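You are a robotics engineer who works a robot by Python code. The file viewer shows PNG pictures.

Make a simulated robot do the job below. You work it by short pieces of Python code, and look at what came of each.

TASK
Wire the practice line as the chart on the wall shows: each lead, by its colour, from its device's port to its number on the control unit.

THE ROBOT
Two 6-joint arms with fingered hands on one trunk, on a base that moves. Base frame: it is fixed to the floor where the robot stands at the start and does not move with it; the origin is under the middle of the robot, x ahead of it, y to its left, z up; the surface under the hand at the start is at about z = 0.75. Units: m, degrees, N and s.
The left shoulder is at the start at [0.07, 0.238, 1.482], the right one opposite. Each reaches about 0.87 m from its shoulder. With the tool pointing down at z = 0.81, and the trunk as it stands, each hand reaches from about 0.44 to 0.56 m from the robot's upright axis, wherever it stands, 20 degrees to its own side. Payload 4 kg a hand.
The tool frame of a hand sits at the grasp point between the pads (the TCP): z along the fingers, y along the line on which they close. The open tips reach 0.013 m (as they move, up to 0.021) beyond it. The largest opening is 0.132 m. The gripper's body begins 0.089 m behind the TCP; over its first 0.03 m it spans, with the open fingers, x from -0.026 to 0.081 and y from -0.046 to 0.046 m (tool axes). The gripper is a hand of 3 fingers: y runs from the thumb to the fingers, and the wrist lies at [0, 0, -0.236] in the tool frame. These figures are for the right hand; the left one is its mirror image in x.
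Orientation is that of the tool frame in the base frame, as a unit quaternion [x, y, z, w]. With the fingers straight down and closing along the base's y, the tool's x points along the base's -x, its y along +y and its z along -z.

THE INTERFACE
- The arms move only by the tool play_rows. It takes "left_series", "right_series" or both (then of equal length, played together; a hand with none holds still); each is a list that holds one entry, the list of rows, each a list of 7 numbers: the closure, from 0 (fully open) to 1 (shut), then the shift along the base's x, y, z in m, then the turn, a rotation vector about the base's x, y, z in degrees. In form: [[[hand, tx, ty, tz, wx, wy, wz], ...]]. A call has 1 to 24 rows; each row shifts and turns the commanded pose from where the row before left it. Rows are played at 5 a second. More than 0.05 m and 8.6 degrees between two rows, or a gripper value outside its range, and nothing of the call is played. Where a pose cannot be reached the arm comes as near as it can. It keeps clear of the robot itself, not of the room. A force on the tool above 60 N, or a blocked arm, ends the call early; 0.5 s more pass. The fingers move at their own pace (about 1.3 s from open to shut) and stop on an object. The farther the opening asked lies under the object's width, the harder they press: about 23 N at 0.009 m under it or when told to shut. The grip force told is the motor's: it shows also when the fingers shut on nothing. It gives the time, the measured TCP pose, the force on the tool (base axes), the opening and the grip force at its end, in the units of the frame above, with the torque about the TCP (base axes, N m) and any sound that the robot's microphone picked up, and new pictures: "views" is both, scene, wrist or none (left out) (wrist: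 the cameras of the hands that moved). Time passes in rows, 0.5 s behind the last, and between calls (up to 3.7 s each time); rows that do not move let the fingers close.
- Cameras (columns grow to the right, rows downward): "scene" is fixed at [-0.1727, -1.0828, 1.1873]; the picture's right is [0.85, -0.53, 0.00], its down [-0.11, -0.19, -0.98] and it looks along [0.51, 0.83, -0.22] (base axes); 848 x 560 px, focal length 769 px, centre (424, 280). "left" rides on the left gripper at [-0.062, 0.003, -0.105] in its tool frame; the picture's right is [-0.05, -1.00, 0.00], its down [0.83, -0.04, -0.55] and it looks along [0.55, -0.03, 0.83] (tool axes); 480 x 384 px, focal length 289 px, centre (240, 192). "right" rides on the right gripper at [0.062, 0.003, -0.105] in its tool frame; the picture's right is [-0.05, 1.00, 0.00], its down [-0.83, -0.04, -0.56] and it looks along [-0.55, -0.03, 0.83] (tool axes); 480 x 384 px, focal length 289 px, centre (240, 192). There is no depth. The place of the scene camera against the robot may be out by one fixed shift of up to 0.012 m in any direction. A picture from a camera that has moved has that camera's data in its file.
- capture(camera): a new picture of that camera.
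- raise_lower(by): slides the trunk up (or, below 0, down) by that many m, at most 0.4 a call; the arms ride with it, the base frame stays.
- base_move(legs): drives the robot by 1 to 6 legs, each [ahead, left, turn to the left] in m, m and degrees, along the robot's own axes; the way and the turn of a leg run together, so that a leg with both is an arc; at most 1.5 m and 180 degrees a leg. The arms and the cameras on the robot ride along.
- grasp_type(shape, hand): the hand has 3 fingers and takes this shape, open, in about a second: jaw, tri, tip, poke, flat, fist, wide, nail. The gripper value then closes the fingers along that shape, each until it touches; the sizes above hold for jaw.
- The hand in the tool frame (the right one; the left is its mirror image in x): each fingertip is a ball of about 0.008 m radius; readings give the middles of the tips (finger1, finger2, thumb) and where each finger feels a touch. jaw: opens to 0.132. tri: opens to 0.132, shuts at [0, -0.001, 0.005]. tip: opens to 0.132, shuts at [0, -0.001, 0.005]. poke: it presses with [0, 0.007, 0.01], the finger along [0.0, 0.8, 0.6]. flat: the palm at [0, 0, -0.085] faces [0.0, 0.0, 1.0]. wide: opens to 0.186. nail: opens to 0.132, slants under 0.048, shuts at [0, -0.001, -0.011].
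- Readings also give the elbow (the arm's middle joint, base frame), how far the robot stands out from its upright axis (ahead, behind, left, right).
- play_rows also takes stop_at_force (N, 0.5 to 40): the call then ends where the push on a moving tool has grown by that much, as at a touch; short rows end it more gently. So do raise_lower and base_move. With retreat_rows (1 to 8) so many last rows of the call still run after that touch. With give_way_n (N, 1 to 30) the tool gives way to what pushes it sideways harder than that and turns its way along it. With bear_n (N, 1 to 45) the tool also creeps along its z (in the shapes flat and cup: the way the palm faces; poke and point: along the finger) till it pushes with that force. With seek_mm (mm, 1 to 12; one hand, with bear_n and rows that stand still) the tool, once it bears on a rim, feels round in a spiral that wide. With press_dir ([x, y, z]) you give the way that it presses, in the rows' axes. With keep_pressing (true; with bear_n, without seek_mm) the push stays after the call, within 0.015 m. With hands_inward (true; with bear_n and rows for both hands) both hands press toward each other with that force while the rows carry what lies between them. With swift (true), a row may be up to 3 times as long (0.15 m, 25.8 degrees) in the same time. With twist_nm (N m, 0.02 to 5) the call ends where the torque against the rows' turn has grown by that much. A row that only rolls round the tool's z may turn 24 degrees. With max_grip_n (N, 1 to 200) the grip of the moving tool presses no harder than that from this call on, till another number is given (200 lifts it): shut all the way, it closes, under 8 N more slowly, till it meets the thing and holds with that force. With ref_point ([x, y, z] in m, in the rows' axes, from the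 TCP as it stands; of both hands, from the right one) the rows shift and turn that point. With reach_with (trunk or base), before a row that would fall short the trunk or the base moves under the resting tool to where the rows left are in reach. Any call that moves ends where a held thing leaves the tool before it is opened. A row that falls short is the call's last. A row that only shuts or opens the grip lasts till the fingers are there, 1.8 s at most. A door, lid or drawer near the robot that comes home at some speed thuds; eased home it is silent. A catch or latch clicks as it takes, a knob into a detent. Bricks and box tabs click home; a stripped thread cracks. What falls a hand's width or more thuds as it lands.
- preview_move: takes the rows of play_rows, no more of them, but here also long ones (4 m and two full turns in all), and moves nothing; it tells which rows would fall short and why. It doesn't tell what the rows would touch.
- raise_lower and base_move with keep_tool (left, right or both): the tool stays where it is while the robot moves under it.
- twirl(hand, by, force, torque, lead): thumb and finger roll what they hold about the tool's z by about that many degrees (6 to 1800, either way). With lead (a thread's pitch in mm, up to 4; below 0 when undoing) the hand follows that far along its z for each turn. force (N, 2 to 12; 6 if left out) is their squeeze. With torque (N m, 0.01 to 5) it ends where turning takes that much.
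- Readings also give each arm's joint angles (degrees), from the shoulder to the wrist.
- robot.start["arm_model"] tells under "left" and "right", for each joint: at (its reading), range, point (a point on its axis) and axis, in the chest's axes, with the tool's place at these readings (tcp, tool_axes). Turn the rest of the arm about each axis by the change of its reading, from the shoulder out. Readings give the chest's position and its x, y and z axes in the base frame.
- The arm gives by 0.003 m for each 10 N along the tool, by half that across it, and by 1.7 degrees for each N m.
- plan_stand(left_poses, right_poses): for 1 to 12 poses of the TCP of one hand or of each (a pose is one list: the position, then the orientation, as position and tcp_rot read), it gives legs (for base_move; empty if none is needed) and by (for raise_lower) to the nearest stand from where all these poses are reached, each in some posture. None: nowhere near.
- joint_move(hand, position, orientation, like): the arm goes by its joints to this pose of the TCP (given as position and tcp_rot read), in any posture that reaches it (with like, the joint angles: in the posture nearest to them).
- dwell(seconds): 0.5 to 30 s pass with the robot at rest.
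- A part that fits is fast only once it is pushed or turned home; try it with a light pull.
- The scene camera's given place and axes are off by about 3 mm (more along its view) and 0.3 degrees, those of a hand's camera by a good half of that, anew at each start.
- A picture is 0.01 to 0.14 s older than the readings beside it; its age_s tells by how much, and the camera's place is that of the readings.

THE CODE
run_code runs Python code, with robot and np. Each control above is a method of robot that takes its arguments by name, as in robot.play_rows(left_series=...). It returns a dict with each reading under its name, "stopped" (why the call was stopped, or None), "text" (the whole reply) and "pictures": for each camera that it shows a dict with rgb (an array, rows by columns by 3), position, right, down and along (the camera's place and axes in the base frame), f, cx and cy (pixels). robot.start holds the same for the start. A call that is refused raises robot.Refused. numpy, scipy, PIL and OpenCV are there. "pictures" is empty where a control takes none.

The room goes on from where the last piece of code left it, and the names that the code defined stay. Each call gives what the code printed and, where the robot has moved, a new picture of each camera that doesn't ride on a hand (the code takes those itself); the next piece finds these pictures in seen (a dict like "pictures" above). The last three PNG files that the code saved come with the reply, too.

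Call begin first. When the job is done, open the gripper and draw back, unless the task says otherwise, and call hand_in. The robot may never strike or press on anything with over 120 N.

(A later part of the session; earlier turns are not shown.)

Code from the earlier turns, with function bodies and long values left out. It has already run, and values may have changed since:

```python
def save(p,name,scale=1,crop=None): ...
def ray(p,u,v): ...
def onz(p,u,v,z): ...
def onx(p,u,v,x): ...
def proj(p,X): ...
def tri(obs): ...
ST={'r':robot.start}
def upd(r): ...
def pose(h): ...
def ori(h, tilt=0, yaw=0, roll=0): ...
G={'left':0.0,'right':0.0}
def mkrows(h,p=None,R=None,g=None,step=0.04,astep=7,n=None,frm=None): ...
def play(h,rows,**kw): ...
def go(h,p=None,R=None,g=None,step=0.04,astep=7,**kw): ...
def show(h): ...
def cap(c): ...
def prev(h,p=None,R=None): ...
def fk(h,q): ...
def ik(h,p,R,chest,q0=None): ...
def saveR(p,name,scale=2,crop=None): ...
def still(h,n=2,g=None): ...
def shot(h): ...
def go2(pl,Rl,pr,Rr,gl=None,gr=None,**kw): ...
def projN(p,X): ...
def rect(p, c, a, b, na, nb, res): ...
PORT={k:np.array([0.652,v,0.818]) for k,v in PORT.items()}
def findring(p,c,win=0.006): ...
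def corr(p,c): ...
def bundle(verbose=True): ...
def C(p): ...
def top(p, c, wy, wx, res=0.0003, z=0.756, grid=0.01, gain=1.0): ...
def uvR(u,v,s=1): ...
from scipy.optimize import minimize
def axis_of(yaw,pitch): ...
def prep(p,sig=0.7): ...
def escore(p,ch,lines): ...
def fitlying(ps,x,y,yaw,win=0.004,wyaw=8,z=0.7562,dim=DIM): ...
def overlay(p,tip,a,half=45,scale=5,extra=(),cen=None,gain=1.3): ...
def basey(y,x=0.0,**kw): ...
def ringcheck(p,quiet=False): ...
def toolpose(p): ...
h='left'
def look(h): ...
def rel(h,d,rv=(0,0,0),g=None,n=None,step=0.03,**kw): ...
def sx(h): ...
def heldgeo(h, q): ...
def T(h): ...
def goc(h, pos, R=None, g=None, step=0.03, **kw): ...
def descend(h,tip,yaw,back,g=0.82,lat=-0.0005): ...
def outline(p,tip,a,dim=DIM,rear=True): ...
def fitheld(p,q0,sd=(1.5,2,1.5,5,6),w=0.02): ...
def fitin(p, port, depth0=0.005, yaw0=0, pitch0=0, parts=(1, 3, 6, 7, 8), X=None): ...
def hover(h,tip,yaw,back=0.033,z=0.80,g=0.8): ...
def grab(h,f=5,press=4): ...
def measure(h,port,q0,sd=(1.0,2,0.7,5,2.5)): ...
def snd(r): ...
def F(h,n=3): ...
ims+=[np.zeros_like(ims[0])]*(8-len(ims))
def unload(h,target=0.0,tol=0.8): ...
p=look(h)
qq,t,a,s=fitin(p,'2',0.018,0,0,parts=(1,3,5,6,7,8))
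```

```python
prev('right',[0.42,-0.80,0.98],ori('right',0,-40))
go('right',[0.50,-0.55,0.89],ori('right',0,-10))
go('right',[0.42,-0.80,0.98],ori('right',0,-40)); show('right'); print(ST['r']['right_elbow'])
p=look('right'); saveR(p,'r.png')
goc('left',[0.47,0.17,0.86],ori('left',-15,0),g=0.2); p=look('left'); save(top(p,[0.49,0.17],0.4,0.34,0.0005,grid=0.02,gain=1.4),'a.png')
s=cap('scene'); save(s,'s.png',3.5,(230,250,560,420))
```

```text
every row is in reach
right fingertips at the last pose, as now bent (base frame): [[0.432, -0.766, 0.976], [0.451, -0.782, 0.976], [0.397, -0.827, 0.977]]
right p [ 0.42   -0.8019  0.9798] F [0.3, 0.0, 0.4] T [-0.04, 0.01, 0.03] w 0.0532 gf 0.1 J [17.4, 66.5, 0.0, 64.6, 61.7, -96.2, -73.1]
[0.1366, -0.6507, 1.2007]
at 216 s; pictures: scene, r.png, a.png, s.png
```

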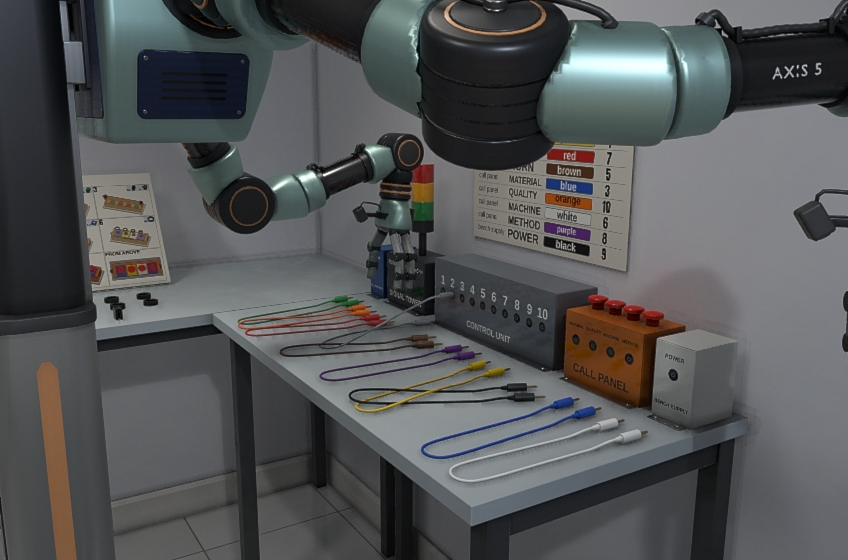

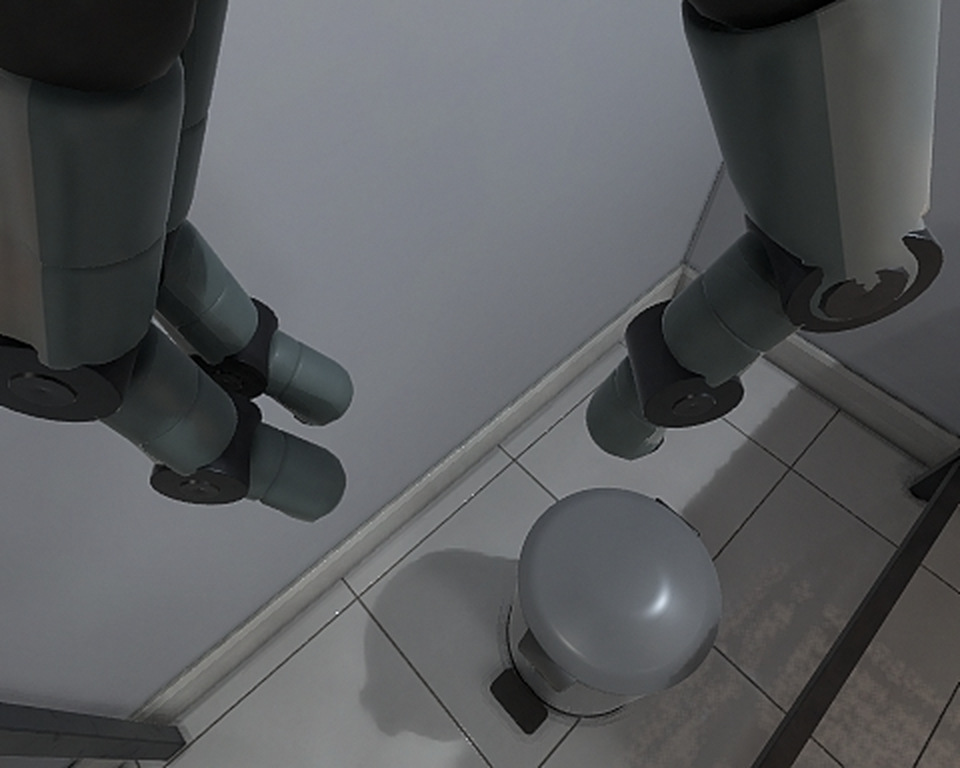

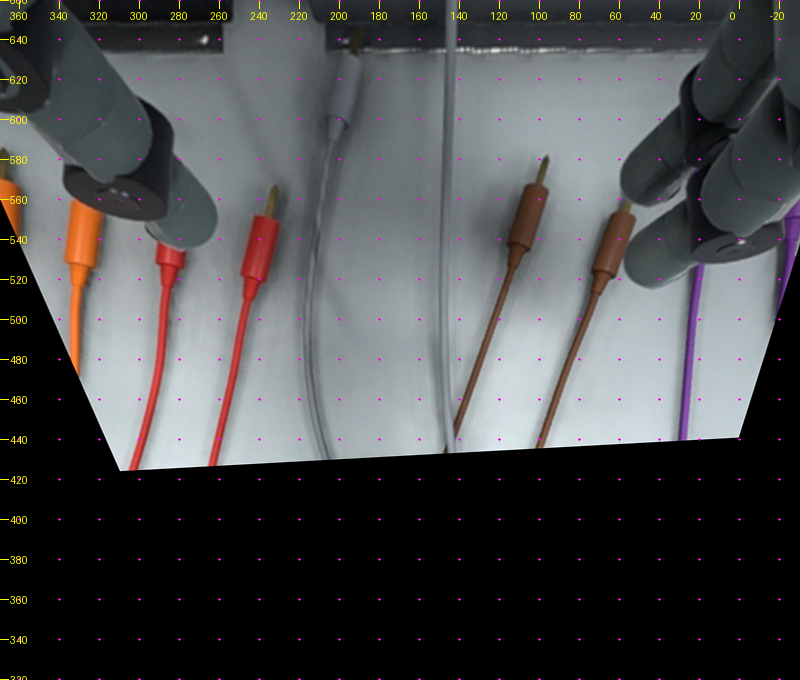

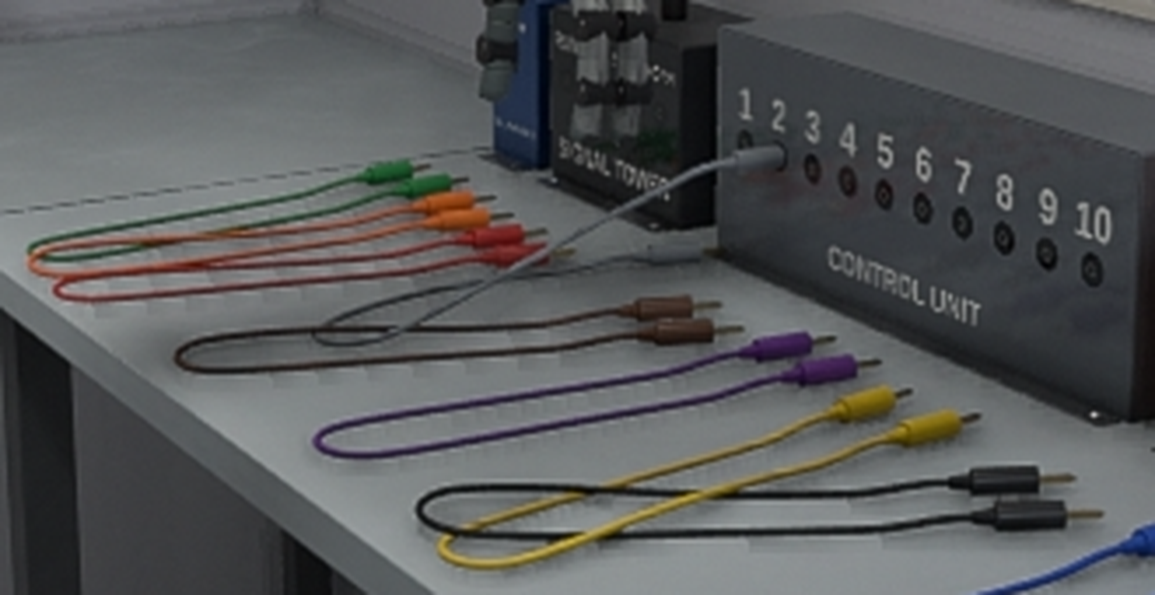

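```python
h='left'
s=cap('scene'); p=look(h)
# cord height from the scene picture, taking y=0.148
def ony(p,u,v,y):
    o,d=ray(p,u,v); return o+d*(y-o[1])/d[1]
for u,v in [(785,153),(725,162),(680,178),(600,220),(520,265),(440,310),(390,333)]: print(ony(s,230+u/3.5,250+v/3.5,0.148))
goc(h,[0.50,0.17,0.87],ori(h,0,0))
upd(robot.grasp_type(shape='jaw',hand=h)); G[h]=0
play(h,[[0.93,0,0,0,0,0,0]]*2)
goc(h,[0.52,0.195,0.84]); goc(h,[0.52,0.195,0.785],step=0.015); still(h,1)
s1=cap('scene'); p1=look(h)
rel(h,[0,-0.04,0],n=8,stop_at_force=2); print(T(h))
s2=cap('scene'); p2=look(h)
rel(h,[0,0.04,0],n=5); rel(h,[0,0,0.07],n=4)
save(np.hstack([s1['rgb'][250:380,300:470],s2['rgb'][250:380,300:470]]),'s.png',4)
save(np.hstack([p1['rgb'][::-1,::-1],p2['rgb'][::-1,::-1]]),'l.png',1.5)
```

```text
[0.6575 0.148  0.827 ]
[0.6171 0.148  0.8269]
[0.5876 0.148  0.8216]
[0.5363 0.148  0.8048]
[0.4865 0.148  0.7868]
[0.4381 0.148  0.7694]
[0.4087 0.148  0.7615]
t=225.7 p=[0.5209 0.1551 0.7858] F=[0.1, 0.2, -0.5] w=0.0103 gf=0.0 tips=[[13.3, 4.9], [12.0, 4.5], [-13.9, 3.8]] touch=None
at 228 s; pictures: scene, s.png, l.png
```

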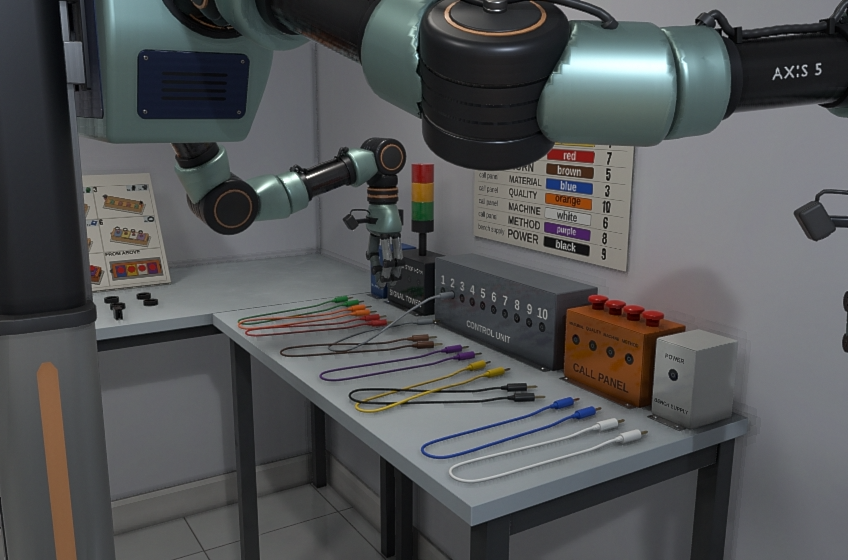

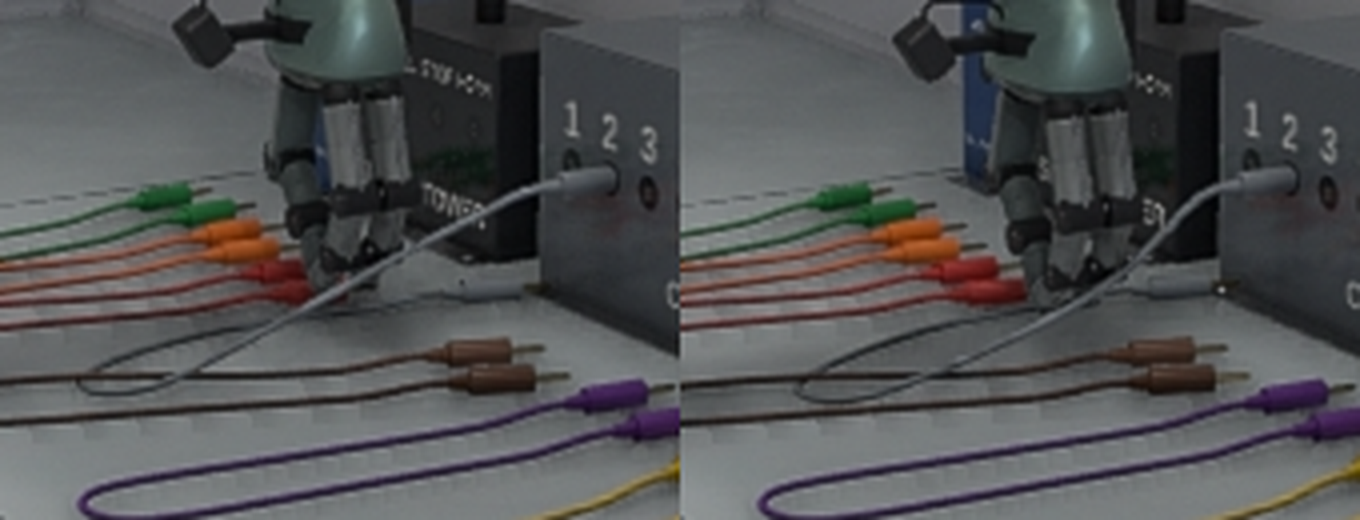

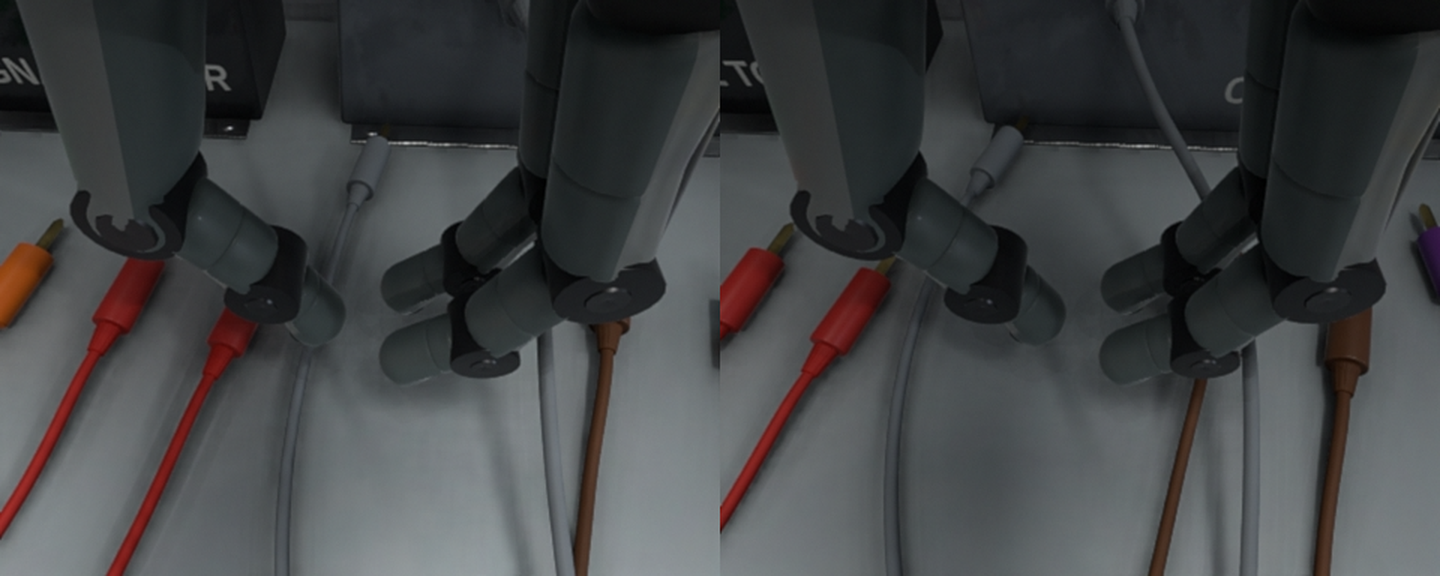

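```python
def topview(h,c,wy=0.24,wx=0.16,res=0.0003,name='a.png'):
    p=look(h); save(top(p,c,wy,wx,res,gain=1.6 if h=='left' else 1.1,grid=0.02),name); return p
LAT={'left':-0.002,'right':-0.0005}
def pick_jaw(h,tip,yaw,back=0.033,f=5,zh=0.80):
    p,tip,yaw=hover(h,tip,yaw,back,z=zh)
    tip,yaw=descend(h,tip,yaw,back,lat=LAT[h])
    grab(h,f,2)
    rel(h,[0,0,0.010],n=3); still(h,1); print(T(h))
    return tip,yaw
def held(h):
    r=ST['r']; t=r.get(h+'_touch'); return r[h+'_gripper_width']>0.0025 and t is not None and sum(x is not None for x in t)>=2
def place_jaw(h,zup=0.04):
    p=look(h); rel(h,[0,0,0.769-p['tcp'][2]],step=0.008)
    rel(h,[0,0,-0.008],n=8,stop_at_force=1.5)
    play(h,[[0.83,0,0,0,0,0,0]]*2); rel(h,[0,0,zup],step=0.015)
h='left'
goc(h,[0.54,0.19,0.87],g=0.8)
basey(0.10)
still(h,1); p=look(h); ringcheck(p)
pick_jaw(h,[0.592,0.413,0.756],6)
ims=[cap('scene')['rgb'][270:370,220:460]]
if held(h):
    rel(h,[0,0,0.015],n=3)
    goc(h,[0.60,0.39,0.79],ori(h,0,0),step=0.01); ims.append(cap('scene')['rgb'][270:370,220:460])
    goc(h,[0.603,0.28,0.785],ori(h,0,-10),step=0.01); print(T(h)); ims.append(cap('scene')['rgb'][270:370,220:460])
save(np.vstack(ims),'s.png',4)
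p=look(h); saveR(p,'l.png')
```

```text
base [0.0016, 0.1008, -0.1] None
{'WEIGHT': [0.3, 1.1], 'RUN': [0.7, 0.8], 'CALL': [1.0, 0.8]}
hover fit [0.5927 0.4164 0.7562] 7.2 4.73
fit [0.5921 0.417  0.7562] 7.4 4.49 corr [-0.5157  2.5909  0.    ] [-0.0359  0.2994 -0.1521]
STOPPED stopped in row 6 (left hand): the force on the tool changed by as much as was asked; the commanded pose now lies on the row's line, as far along as the tool got
t=238.7 p=[0.5593 0.4108 0.7635] F=[-0.2, 0.56, 2.88] w=0.0087 gf=5.2 tips=[[12.2, 5.8], [11.5, 5.3], [-12.6, 3.6]] touch=[[-11.6, 5.8, 7.8], [12.5, 5.9, 7.3], [-1.2, -9.0, 9.0]]
t=240.1 p=[0.5601 0.4102 0.7748] F=[-0.15, -0.28, -0.36] w=0.0079 gf=5.1 tips=[[12.2, 5.8], [11.5, 5.3], [-12.6, 3.6]] touch=[[-11.1, 6.0, 7.7], [12.3, 5.7, 7.2], [-0.5, -6.9, 6.9]]
t=245.4 p=[0.6015 0.2795 0.7833] F=[-0.5, -0.3, -0.7] w=0.0066 gf=5.4 tips=[[10.9, 5.2], [11.5, 5.3], [-14.1, 5.1]] touch=[[-11.6, 4.9, 6.9], [12.1, 4.7, 7.5], [-0.2, -6.7, 6.9]]
at 245 s; pictures: scene, s.png, l.png
```

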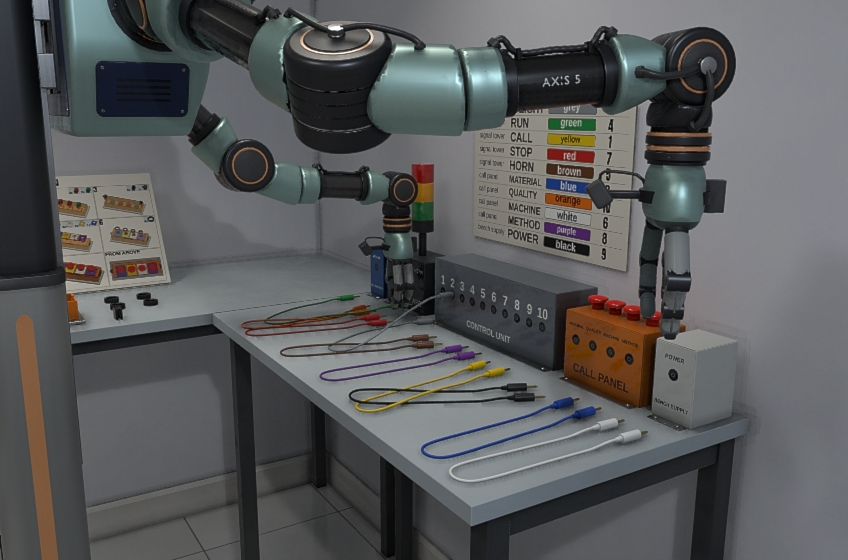

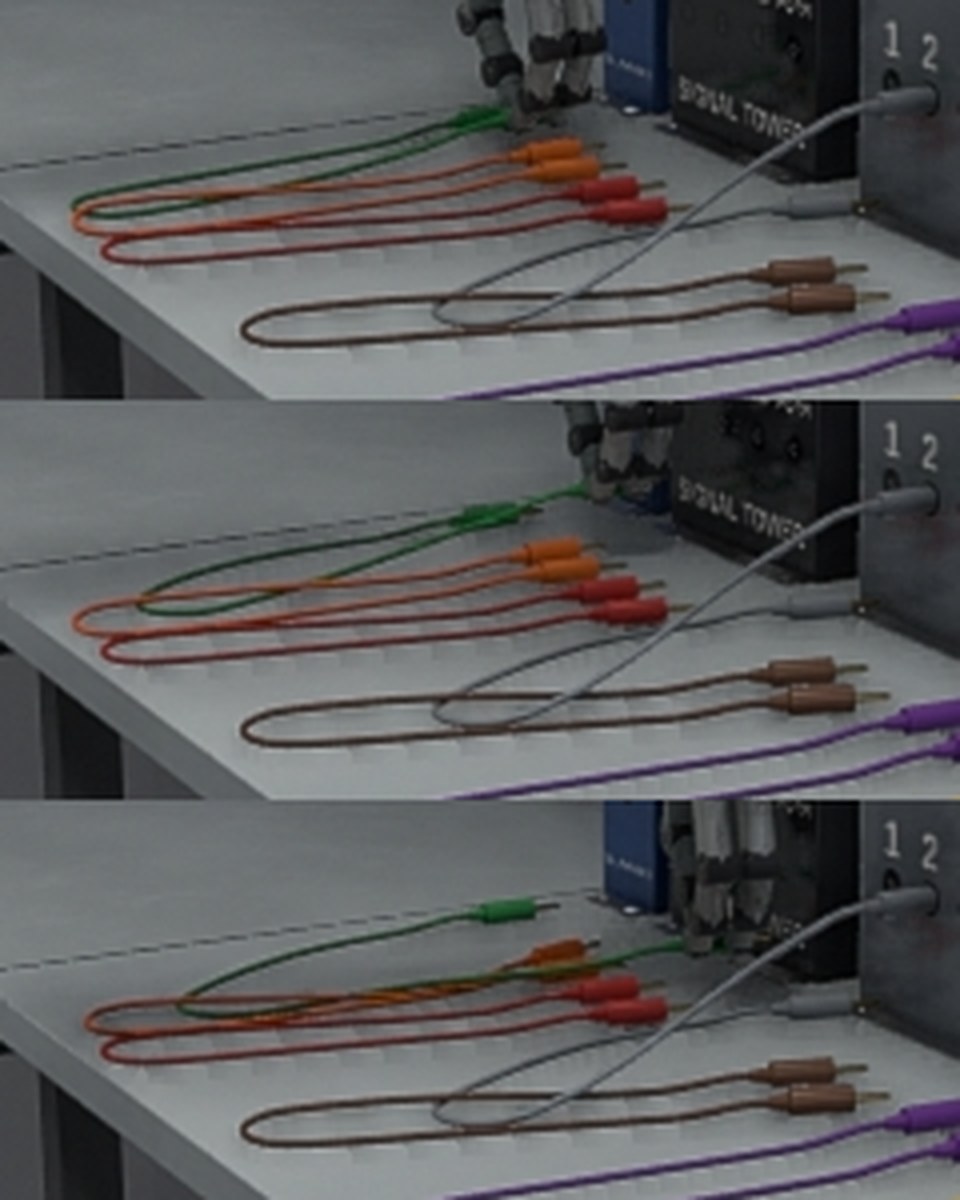

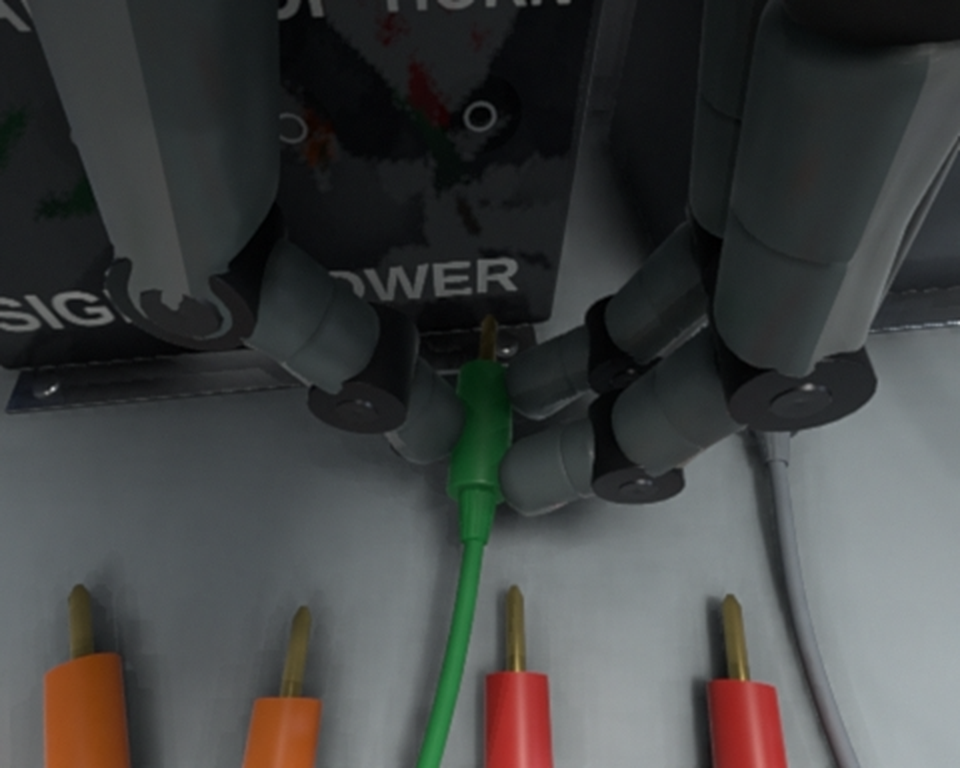

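```python
place_jaw(h)
goc(h,[0.50,0.36,0.88],ori(h,-25,0),g=0.0); still(h,1)
p=topview(h,[0.47,0.35],0.42,0.38,0.0004)
save(cap('scene'),'s.png',5,(225,280,455,365))
```

```text
STOPPED stopped in row 7 (left hand): the force on the tool changed by as much as was asked; the commanded pose now lies on the row's line, as far along as the tool got
at 252 s; pictures: scene, a.png, s.png
```

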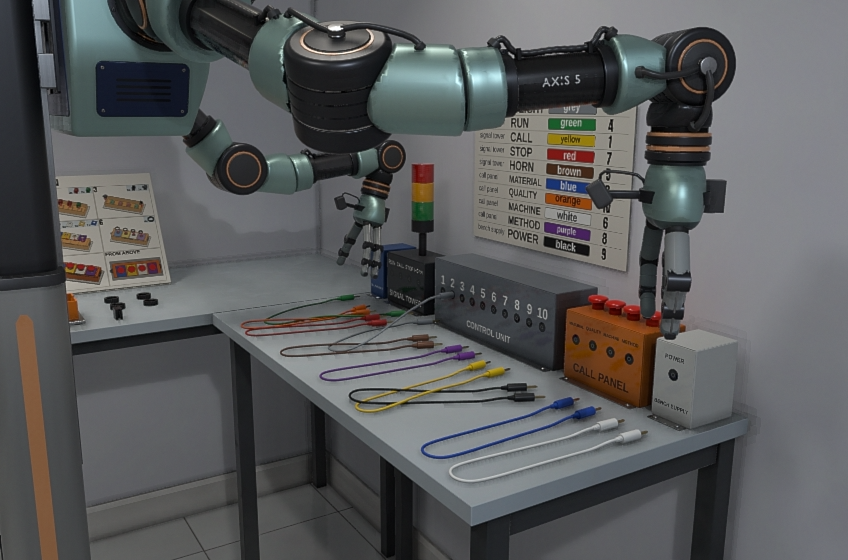

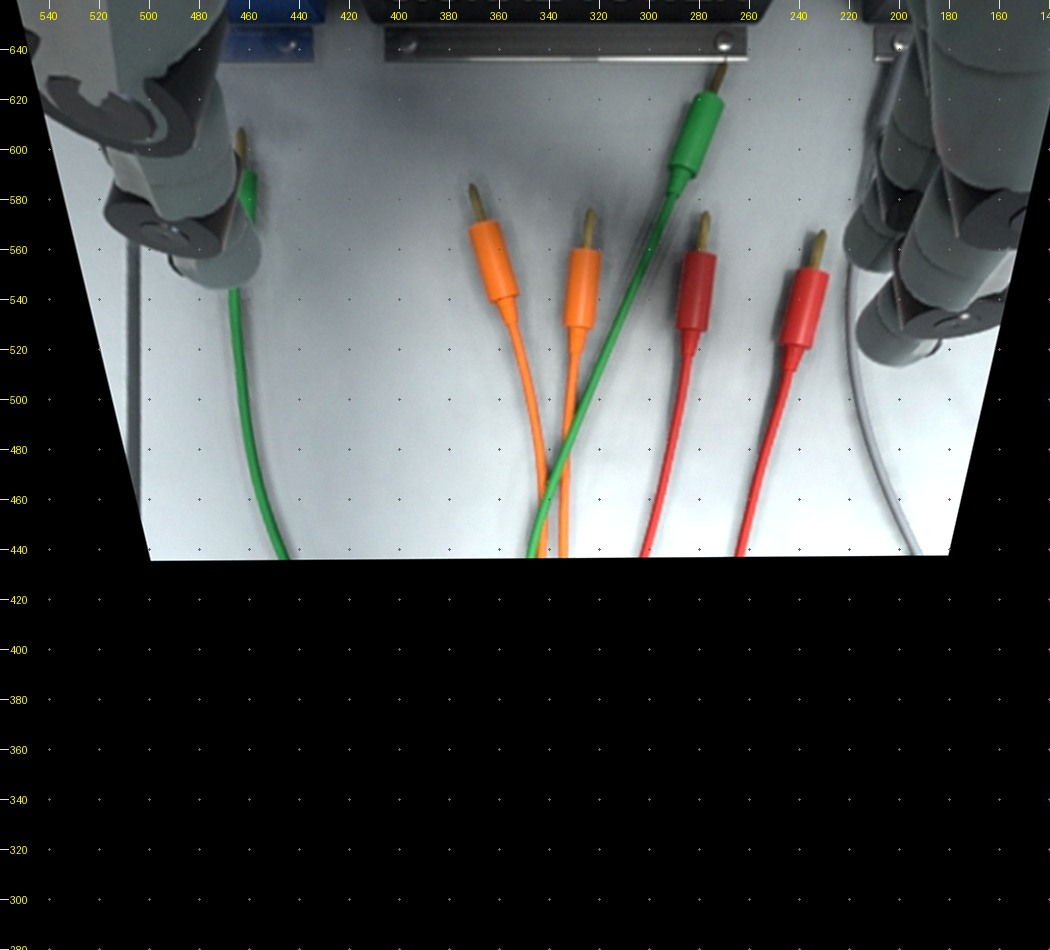

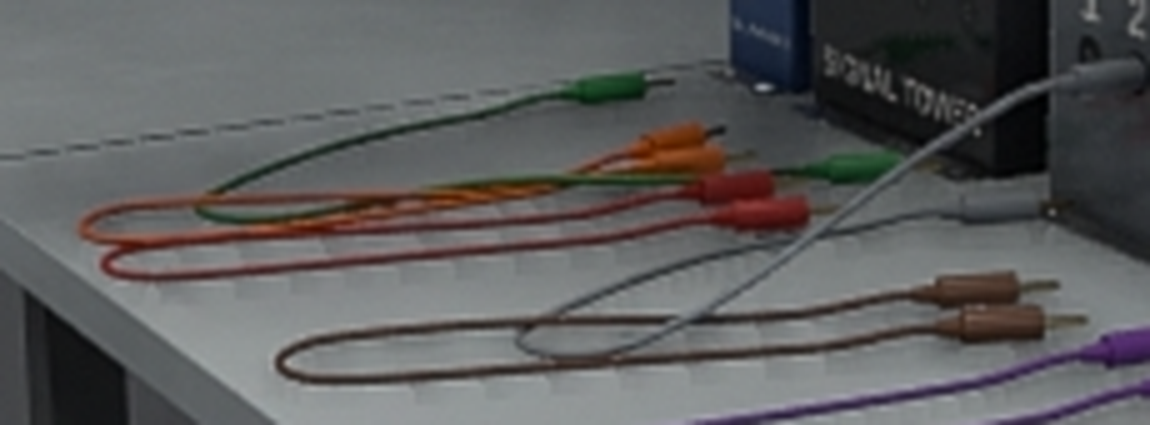

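```python
goc(h,[0.55,0.44,0.86],ori(h,0,0),g=0.8)
pick_jaw(h,[0.607,0.462,0.756],-2)
rel(h,[0,0,-0.005],n=2)
for f in (5,8,11,14,14,14):
    play(h,[[1,0,0,0,0,0,0]]*4,max_grip_n=f); print(f,T(h))
    p=look(h); q,t,a,s=fitheld(p,[33,-2.5,9,0,0]); print('   ',q,round(s,2))
    if not held(h): break
play(h,[[1,0,0,0,0,0,0]]*2,max_grip_n=5)
save(overlay(p,t,a,60,4,gain=2),'a.png')
```

```text
hover fit [0.6068 0.4615 0.7562] -2.6 4.85
fit [0.6073 0.4626 0.7562] -2.5 4.58 corr [-0.1268  1.588   0.    ] [ 0.1178 -0.4335 -0.1091]
STOPPED stopped in row 9 (left hand): the force on the tool changed by as much as was asked; the commanded pose now lies on the row's line, as far along as the tool got
t=261.7 p=[0.5737 0.4628 0.7652] F=[0.2, 1.05, 2.54] w=0.0085 gf=5.3 tips=[[13.1, 5.4], [11.9, 5.1], [-14.8, 4.1]] touch=[[-11.1, 6.7, 7.7], [10.6, 4.9, 7.5], [-1.0, -9.9, 9.9]]
t=263.0 p=[0.5732 0.4637 0.7737] F=[0.32, 0.17, -0.42] w=0.0073 gf=4.4 tips=[[13.1, 5.4], [10.9, 5.3], [-12.3, 4.2]] touch=[[-11.8, 7.4, 6.1], [10.8, 5.5, 7.9], [0.7, -6.0, 6.8]]
5 t=264.6 p=[0.5738 0.4632 0.7679] F=[0.14, -0.05, -0.05] w=0.0073 gf=4.6 tips=[[13.1, 5.4], [10.9, 5.3], [-12.3, 4.2]] touch=[[-11.7, 7.3, 6.9], [10.9, 5.4, 7.6], [-0.1, -5.9, 6.7]]
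    [32.9207 -1.6253  8.4232 -3.3737  1.073 ] 4.66
8 t=265.5 p=[0.5739 0.4633 0.7679] F=[0.0, -0.14, 0.18] w=0.0073 gf=4.8 tips=[[13.1, 5.4], [10.9, 5.3], [-12.3, 4.2]] touch=[[-12.1, 7.1, 6.4], [11.3, 5.1, 8.1], [-0.4, -5.4, 7.2]]
    [32.9279 -1.6792  8.4218 -3.5455  1.1952] 4.57
11 t=266.4 p=[0.5739 0.4633 0.7679] F=[-0.28, -0.24, -0.15] w=0.0073 gf=4.8 tips=[[13.1, 5.4], [10.9, 5.3], [-12.3, 4.2]] touch=[[-11.1, 7.0, 7.1], [10.9, 5.0, 8.2], [0.1, -5.8, 7.4]]
    [32.9322 -1.6695  8.4252 -3.517   1.2271] 4.67
14 t=267.3 p=[0.5739 0.4633 0.7679] F=[-0.09, -0.24, -0.13] w=0.0073 gf=4.8 tips=[[13.1, 5.4], [10.9, 5.3], [-12.3, 4.2]] touch=[[-12.1, 7.8, 7.8], [11.4, 4.8, 7.5], [0.5, -5.9, 7.5]]
    [32.9331 -1.6747  8.4308 -3.5146  1.2324] 4.61
14 t=268.2 p=[0.5739 0.4633 0.7679] F=[0.35, 0.02, -0.13] w=0.0073 gf=5.1 tips=[[13.1, 5.4], [10.9, 5.3], [-12.3, 4.2]] touch=[[-11.5, 7.3, 7.3], [10.9, 4.5, 8.1], [-0.8, -5.9, 7.3]]
    [32.9589 -1.6826  8.4668 -3.5413  1.2606] 4.62
14 t=269.1 p=[0.5739 0.4633 0.7679] F=[0.13, -0.09, 0.15] w=0.0073 gf=5.1 tips=[[13.1, 5.4], [10.9, 5.3], [-12.3, 4.2]] touch=[[-11.7, 7.2, 6.5], [11.5, 4.6, 8.5], [-0.2, -5.9, 7.1]]
    [32.9173 -1.6623  8.4063 -3.4962  1.2044] 4.64
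at 270 s; pictures: scene, a.png
```

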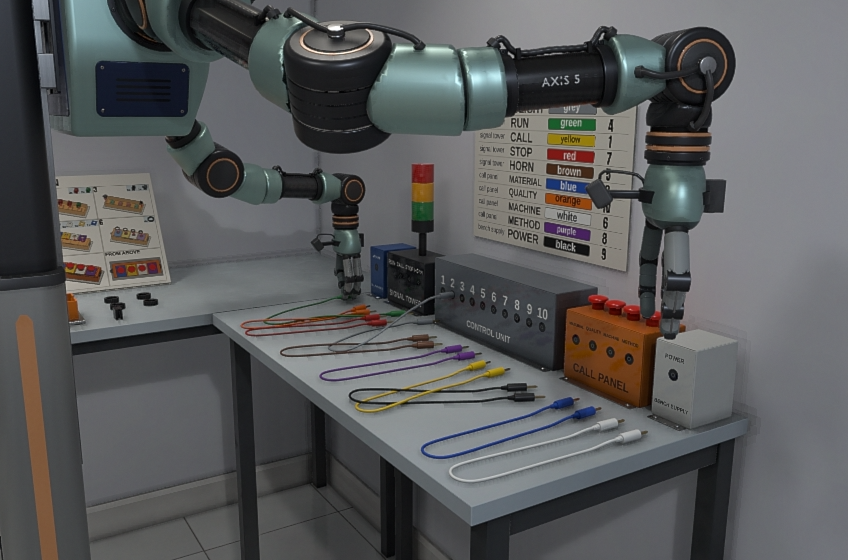

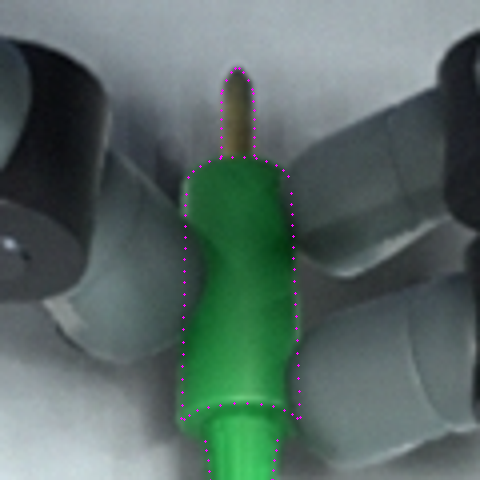

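```python
def align(h,port,q0,gap=0.003,tol=0.0007,n=4,sd=(1.0,2,0.7,5,2.5)):
    for i in range(n):
        still(h,1)
        p,q,t,a,X,s,sc=measure(h,port,q0,sd); d=X-t
        print('  align',np.round(q,1),'d',np.round(d*1000,1),'ax',np.round([np.degrees(a[1]),np.degrees(a[2])],1),round(s,2),round(float(sc),2))
        if abs(d[0]-gap)<0.002 and np.hypot(d[1],d[2])<tol: break
        rel(h,d-[gap,0,0],step=0.004)
    return p,q,t,a,X
q0=np.array([32.9,-1.7,8.7,-3.5,0.5])
rel(h,[0,0,0.035],n=5)
goc(h,[0.650-0.033-0.010,PORT['RUN'][1]-0.003,0.8287],ori(h,0,-3.5),step=0.008); print(T(h))
p,q,t,a,X=align(h,'RUN',q0); ims=[overlay(p,t,a,60,3,gain=2,extra=[X])]
d=X-t;d[0]=0; rel(h,d,n=1)
for i in range(8):
    rel(h,[0.002 if i>1 else 0.003,0,0],n=2); f=F(h,2); p=look(h); q2,t,a,s=fitheld(p,q0); print(f,p['tcp'],np.round(q2,1)); ims.append(overlay(p,t,a,60,3,gain=2))
    if f[0]<-1.7: break
ims+=[np.zeros_like(ims[0])]*(12-len(ims))
save(np.vstack([np.hstack(ims[i:i+4]) for i in (0,4)]),'a.png',1); print(T(h))
```

```text
t=273.7 p=[0.6041 0.385  0.8281] F=[-0.1, -0.1, -0.4] w=0.0073 gf=5.1 tips=[[13.1, 5.4], [10.9, 5.3], [-12.3, 4.2]] touch=[[-12.0, 5.5, 7.0], [10.4, 5.1, 7.8], [0.2, -6.1, 6.8]]
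  align [32.9 -1.7  8.4 -3.6  1.8] d [11.5  2.2  0.1] ax [0.4 1.8] 4.59 0.97
  align [32.9 -1.7  8.3 -3.6  2.2] d [ 2.6 -0.4 -0.3] ax [0.3 2.2] 4.53 0.89
[-0.38  0.19 -0.07] [0.6187 0.3872 0.8289] [32.6 -1.7  7.9 -3.6  1.4]
[ 0.09  0.07 -0.53] [0.6201 0.3876 0.8278] [32.7 -1.7  7.9 -4.3  2.6]
[-0.93  0.27 -0.22] [0.6222 0.3888 0.8269] [32.1 -1.7  8.  -4.2 -0.4]
[-2.09  0.58 -0.01] [0.6251 0.3866 0.8271] [31.5 -1.9  8.  -4.3 -3.2]
t=280.4 p=[0.6242 0.3883 0.8286] F=[-2.09, 0.58, -0.01] w=0.0072 gf=4.6 tips=[[11.4, 3.9], [10.9, 5.3], [-12.2, 4.1]] touch=[[-11.5, 5.7, 7.7], [10.6, 4.6, 8.1], [1.1, -6.1, 6.9]]
at 280 s; pictures: scene, a.png
```

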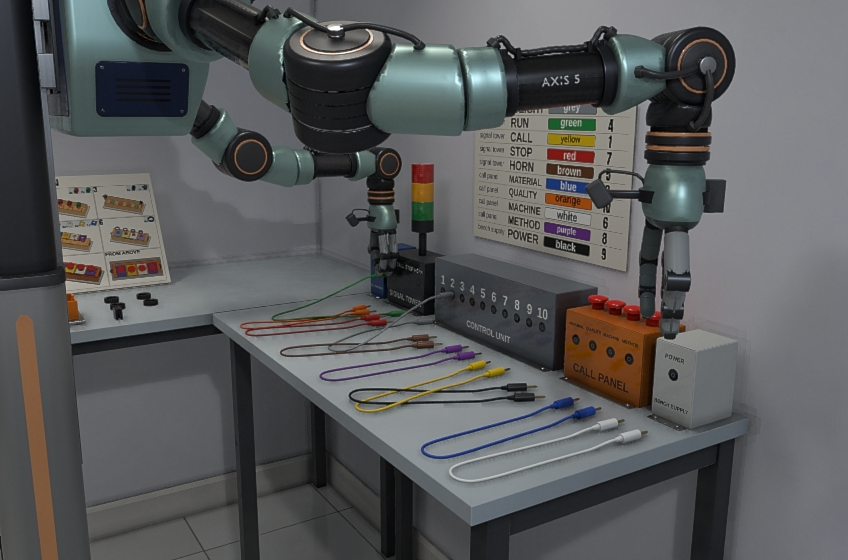

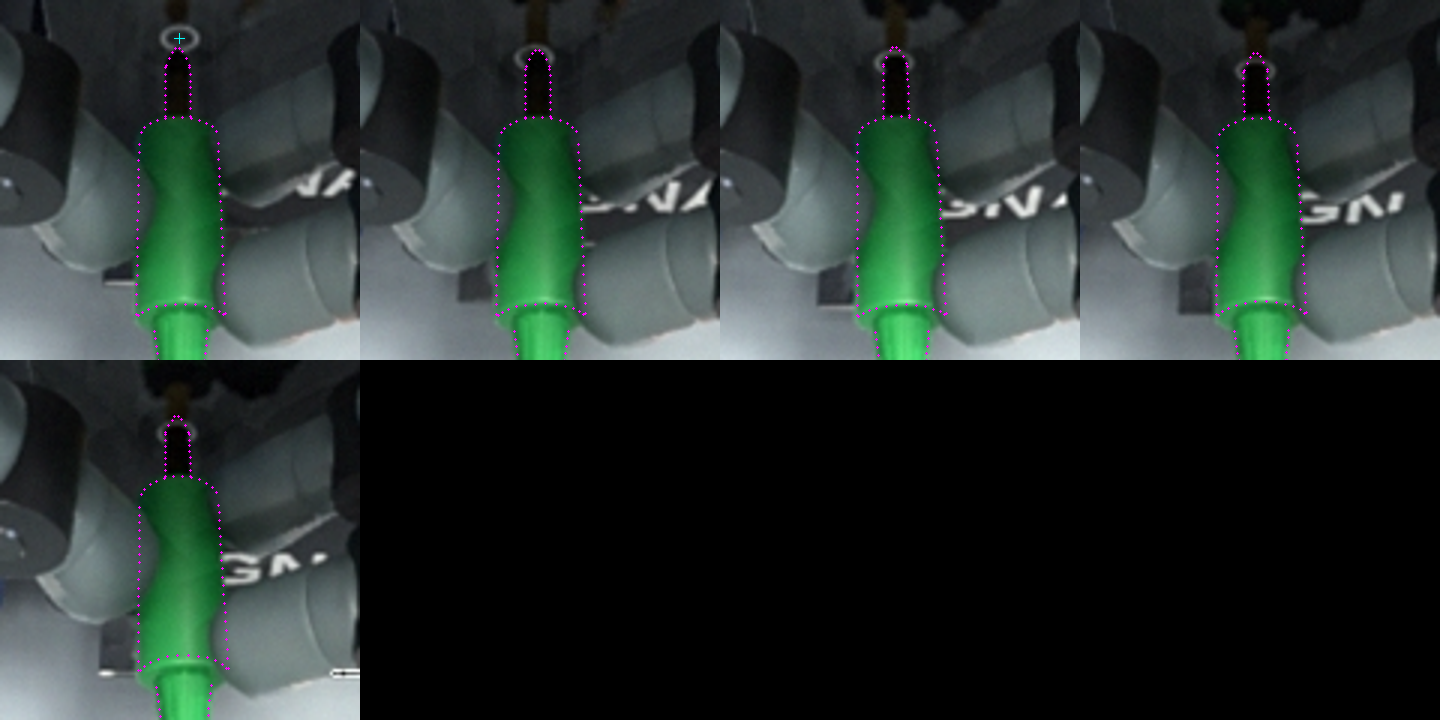

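```python
def fixpose(p,skip=()):
    # shift the camera pose in y,z so that the visible free rings sit on their known places
    o={k:v for k,v in ringcheck(p,True).items() if k not in skip}
    q=dict(p)
    if o:
        d=np.median(np.array(list(o.values())),0); q['position']=p['position']-d; q['tcp']=p['tcp']-d
    return q,len(o)
def fitin2(ps,port,q0=(5,0,5),parts=(1,3,5,6,7,8)):
    pcs=[C(p) for p in ps]; chs=[prep(p) for p in pcs]; ch2=[prep(p,1.3) for p in pcs]; X=PORT[port]
    def geo(q): a=axis_of(q[1],q[2]); return X+a*q[0]/1000,a
    def f(q,cs):
        t,a=geo(q); return -np.mean([escore(pc,c,[outline(pc,t,a)[i] for i in parts]) for pc,c in zip(pcs,cs)])
    cand=[(f(q,ch2),q) for q in [np.array(q0)+[dx,dw,dp] for dx in np.arange(-4,4.1,1) for dw in (-8,-6,-4,-2,0,2,4,6,8) for dp in (-6,-3,0,3,6)]]
    cand.sort(key=lambda t:t[0]); best=None
    for _,q in cand[:3]:
        s=minimize(f,q,args=(chs,),method='Nelder-Mead',options=dict(initial_simplex=np.vstack([q,q+np.diag([1,1,2])]),xatol=0.03,fatol=1e-3))
        if best is None or s.fun<best.fun: best=s
    return (best.x,*geo(best.x),-best.fun)
r=play(h,[[0.84,0,0,0,0,0,0]]*2); print(T(h),snd(r))
pa=look(h)
rel(h,[-0.02,0,0.012],n=4); still(h,1); pb=look(h)
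rel(h,[-0.03,0,0.012],rv=[0,-20,0],n=4); still(h,1); pc_=look(h)
ps=[]
for p in (pa,pb,pc_):
    p2,n=fixpose(p,['RUN']); print(n,(p2['tcp']-p['tcp'])*1000); ps.append(p2)
for sub in ([0],[1],[2],[0,1,2],[1,2]):
    qq,t,a,s=fitin2([ps[i] for i in sub],'RUN'); print(sub,qq,s)
save(np.hstack([overlay(p,t,a,60,4,gain=2) for p in ps]),'a.png')
```

```text
t=282.0 p=[0.6241 0.388  0.8272] F=[-0.32, 0.02, 0.04] w=0.0199 gf=0.1 tips=[[17.4, 4.7], [18.4, 5.6], [-18.6, 3.3]] touch=None []
0 [0. 0. 0.]
0 [0. 0. 0.]
0 [0. 0. 0.]
[0] [6.4134 2.7265 3.1982] 4.7842936515808105
[1] [4.8025 1.8348 4.1562] 4.718622207641602
[2] [ 6.8102 -0.2048  5.9593] 5.061461448669434
[0, 1, 2] [5.9527 2.2616 2.6223] 4.353204727172852
[1, 2] [4.7829 0.9914 3.5511] 4.485738277435303
at 285 s; pictures: scene, a.png
```

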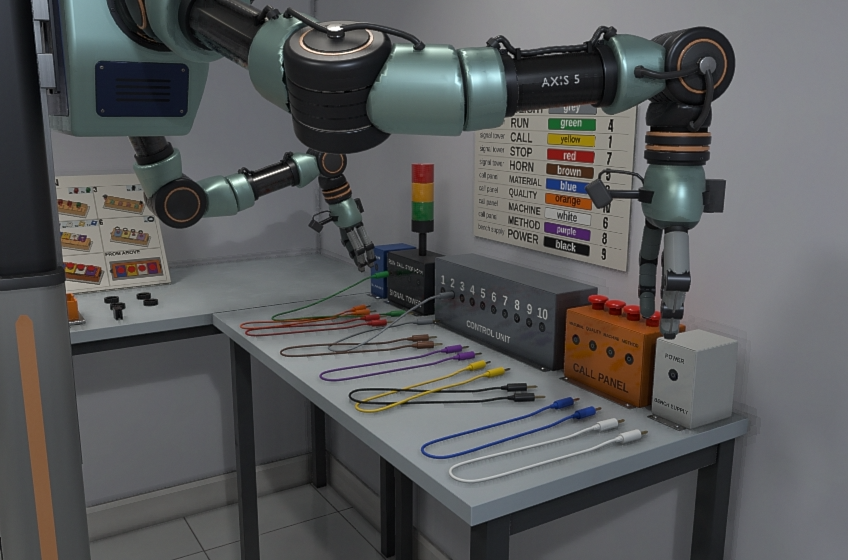

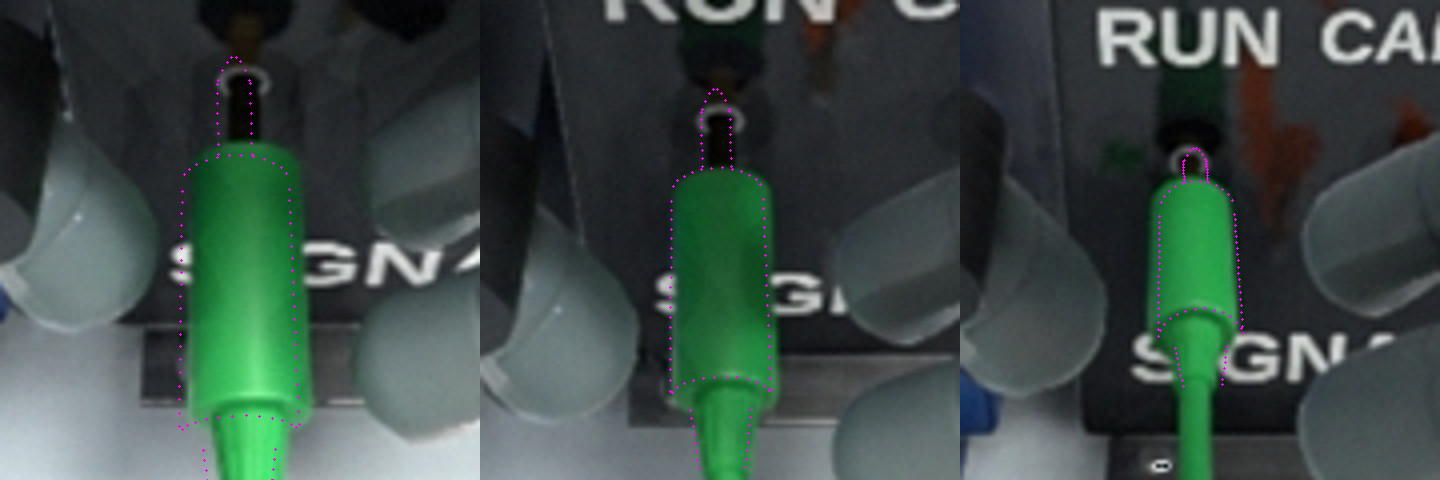

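```python
def fitfree(p,q0,sd=(2,3,2,5,2.5),w=0.02):
    # hand-relative fit of a plug whose body is in full view
    h=p['hand']; pc=C(p); ch=prep(pc); ch2=prep(pc,1.3); q0=np.array(q0,float); sd=np.array(sd,float)
    def world(q):
        t,a=heldgeo(h,q); return p['tcp']+p['R'].apply(t),p['R'].apply(a)
    def f(q,c):
        t,a=world(q); L=outline(pc,t,a); L=[L[i] for i in (1,3,5,6,7,8)]
        return -escore(pc,c,L)+w*(((q-q0)/sd)**2).sum()
    cand=[(f(q,ch2),q) for q in [q0+[dx,dy,0,dw,0] for dx in (-4,-3,-2,-1,0,1,2,3,4) for dy in (-3,-2,-1,0,1,2,3) for dw in (-6,-3,0,3,6)]]
    cand.sort(key=lambda t:t[0]); best=None
    for _,q in cand[:3]:
        s=minimize(f,q,args=(ch,),method='Nelder-Mead',options=dict(initial_simplex=np.vstack([q,q+np.diag([1,0.5,1,2,2])]),xatol=0.03,fatol=1e-3,maxfev=1000))
        if best is None or s.fun<best.fun: best=s
    t,a=world(best.x); return best.x,t,a,-best.fun
goc(h,[0.615,PORT['RUN'][1]-0.003,0.845],ori(h,3,0),step=0.012)
goc(h,[0.621,PORT['RUN'][1]-0.003,0.8222],ori(h,3,0),step=0.008); still(h,1)
p=look(h); q,t,a,s=fitfree(p,[35,-2.2,4,0,1]); print(p['tcp'],q,t,a,s); ims=[overlay(p,t,a,60,3,gain=2)]
rel(h,p['R'].apply([0,(q[1]+2.2)/1000,0]),n=1); still(h,1)
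p=look(h); q,t,a,s=fitfree(p,[35,-2.2,4,0,1]); print(p['tcp'],q,t,a,s); ims.append(overlay(p,t,a,60,3,gain=2))
play(h,[[1,0,0,0,0,0,0]]*3,max_grip_n=16); print(T(h),F(h))
p=look(h); q,t,a,s=fitheld(p,q); print(p['tcp'],q,t,a,s); ims.append(overlay(p,t,a,60,3,gain=2))
save(np.hstack(ims),'a.png',1.2)
```

```text
[0.6209 0.3884 0.8218] [34.8133 -2.0898  2.5886 -1.2094  0.5315] [0.6558 0.3911 0.8214] [0.9977 0.0188 0.0646] 4.951657062362705
[0.6212 0.3882 0.8217] [34.5581 -2.3226  2.4353 -1.0886  0.6549] [0.6558 0.3911 0.8215] [0.9976 0.0168 0.0665] 4.897727939524326
t=290.1 p=[0.6197 0.3873 0.8222] F=[0.01, -0.02, 0.16] w=0.0095 gf=15.6 tips=[[11.8, 5.2], [11.6, 5.4], [-12.9, 4.3]] touch=[[-11.8, 6.8, 4.1], [11.1, 6.5, 4.3], [0.0, -6.1, 3.4]] [-0.2   0.32 -0.07]
[0.6211 0.3883 0.8215] [33.8408 -1.5609  1.4523 -2.3235 -3.2114] [0.655  0.3911 0.8201] [ 0.9993  0.0383 -0.0018] 4.49218251260241
at 291 s; pictures: scene, a.png
```

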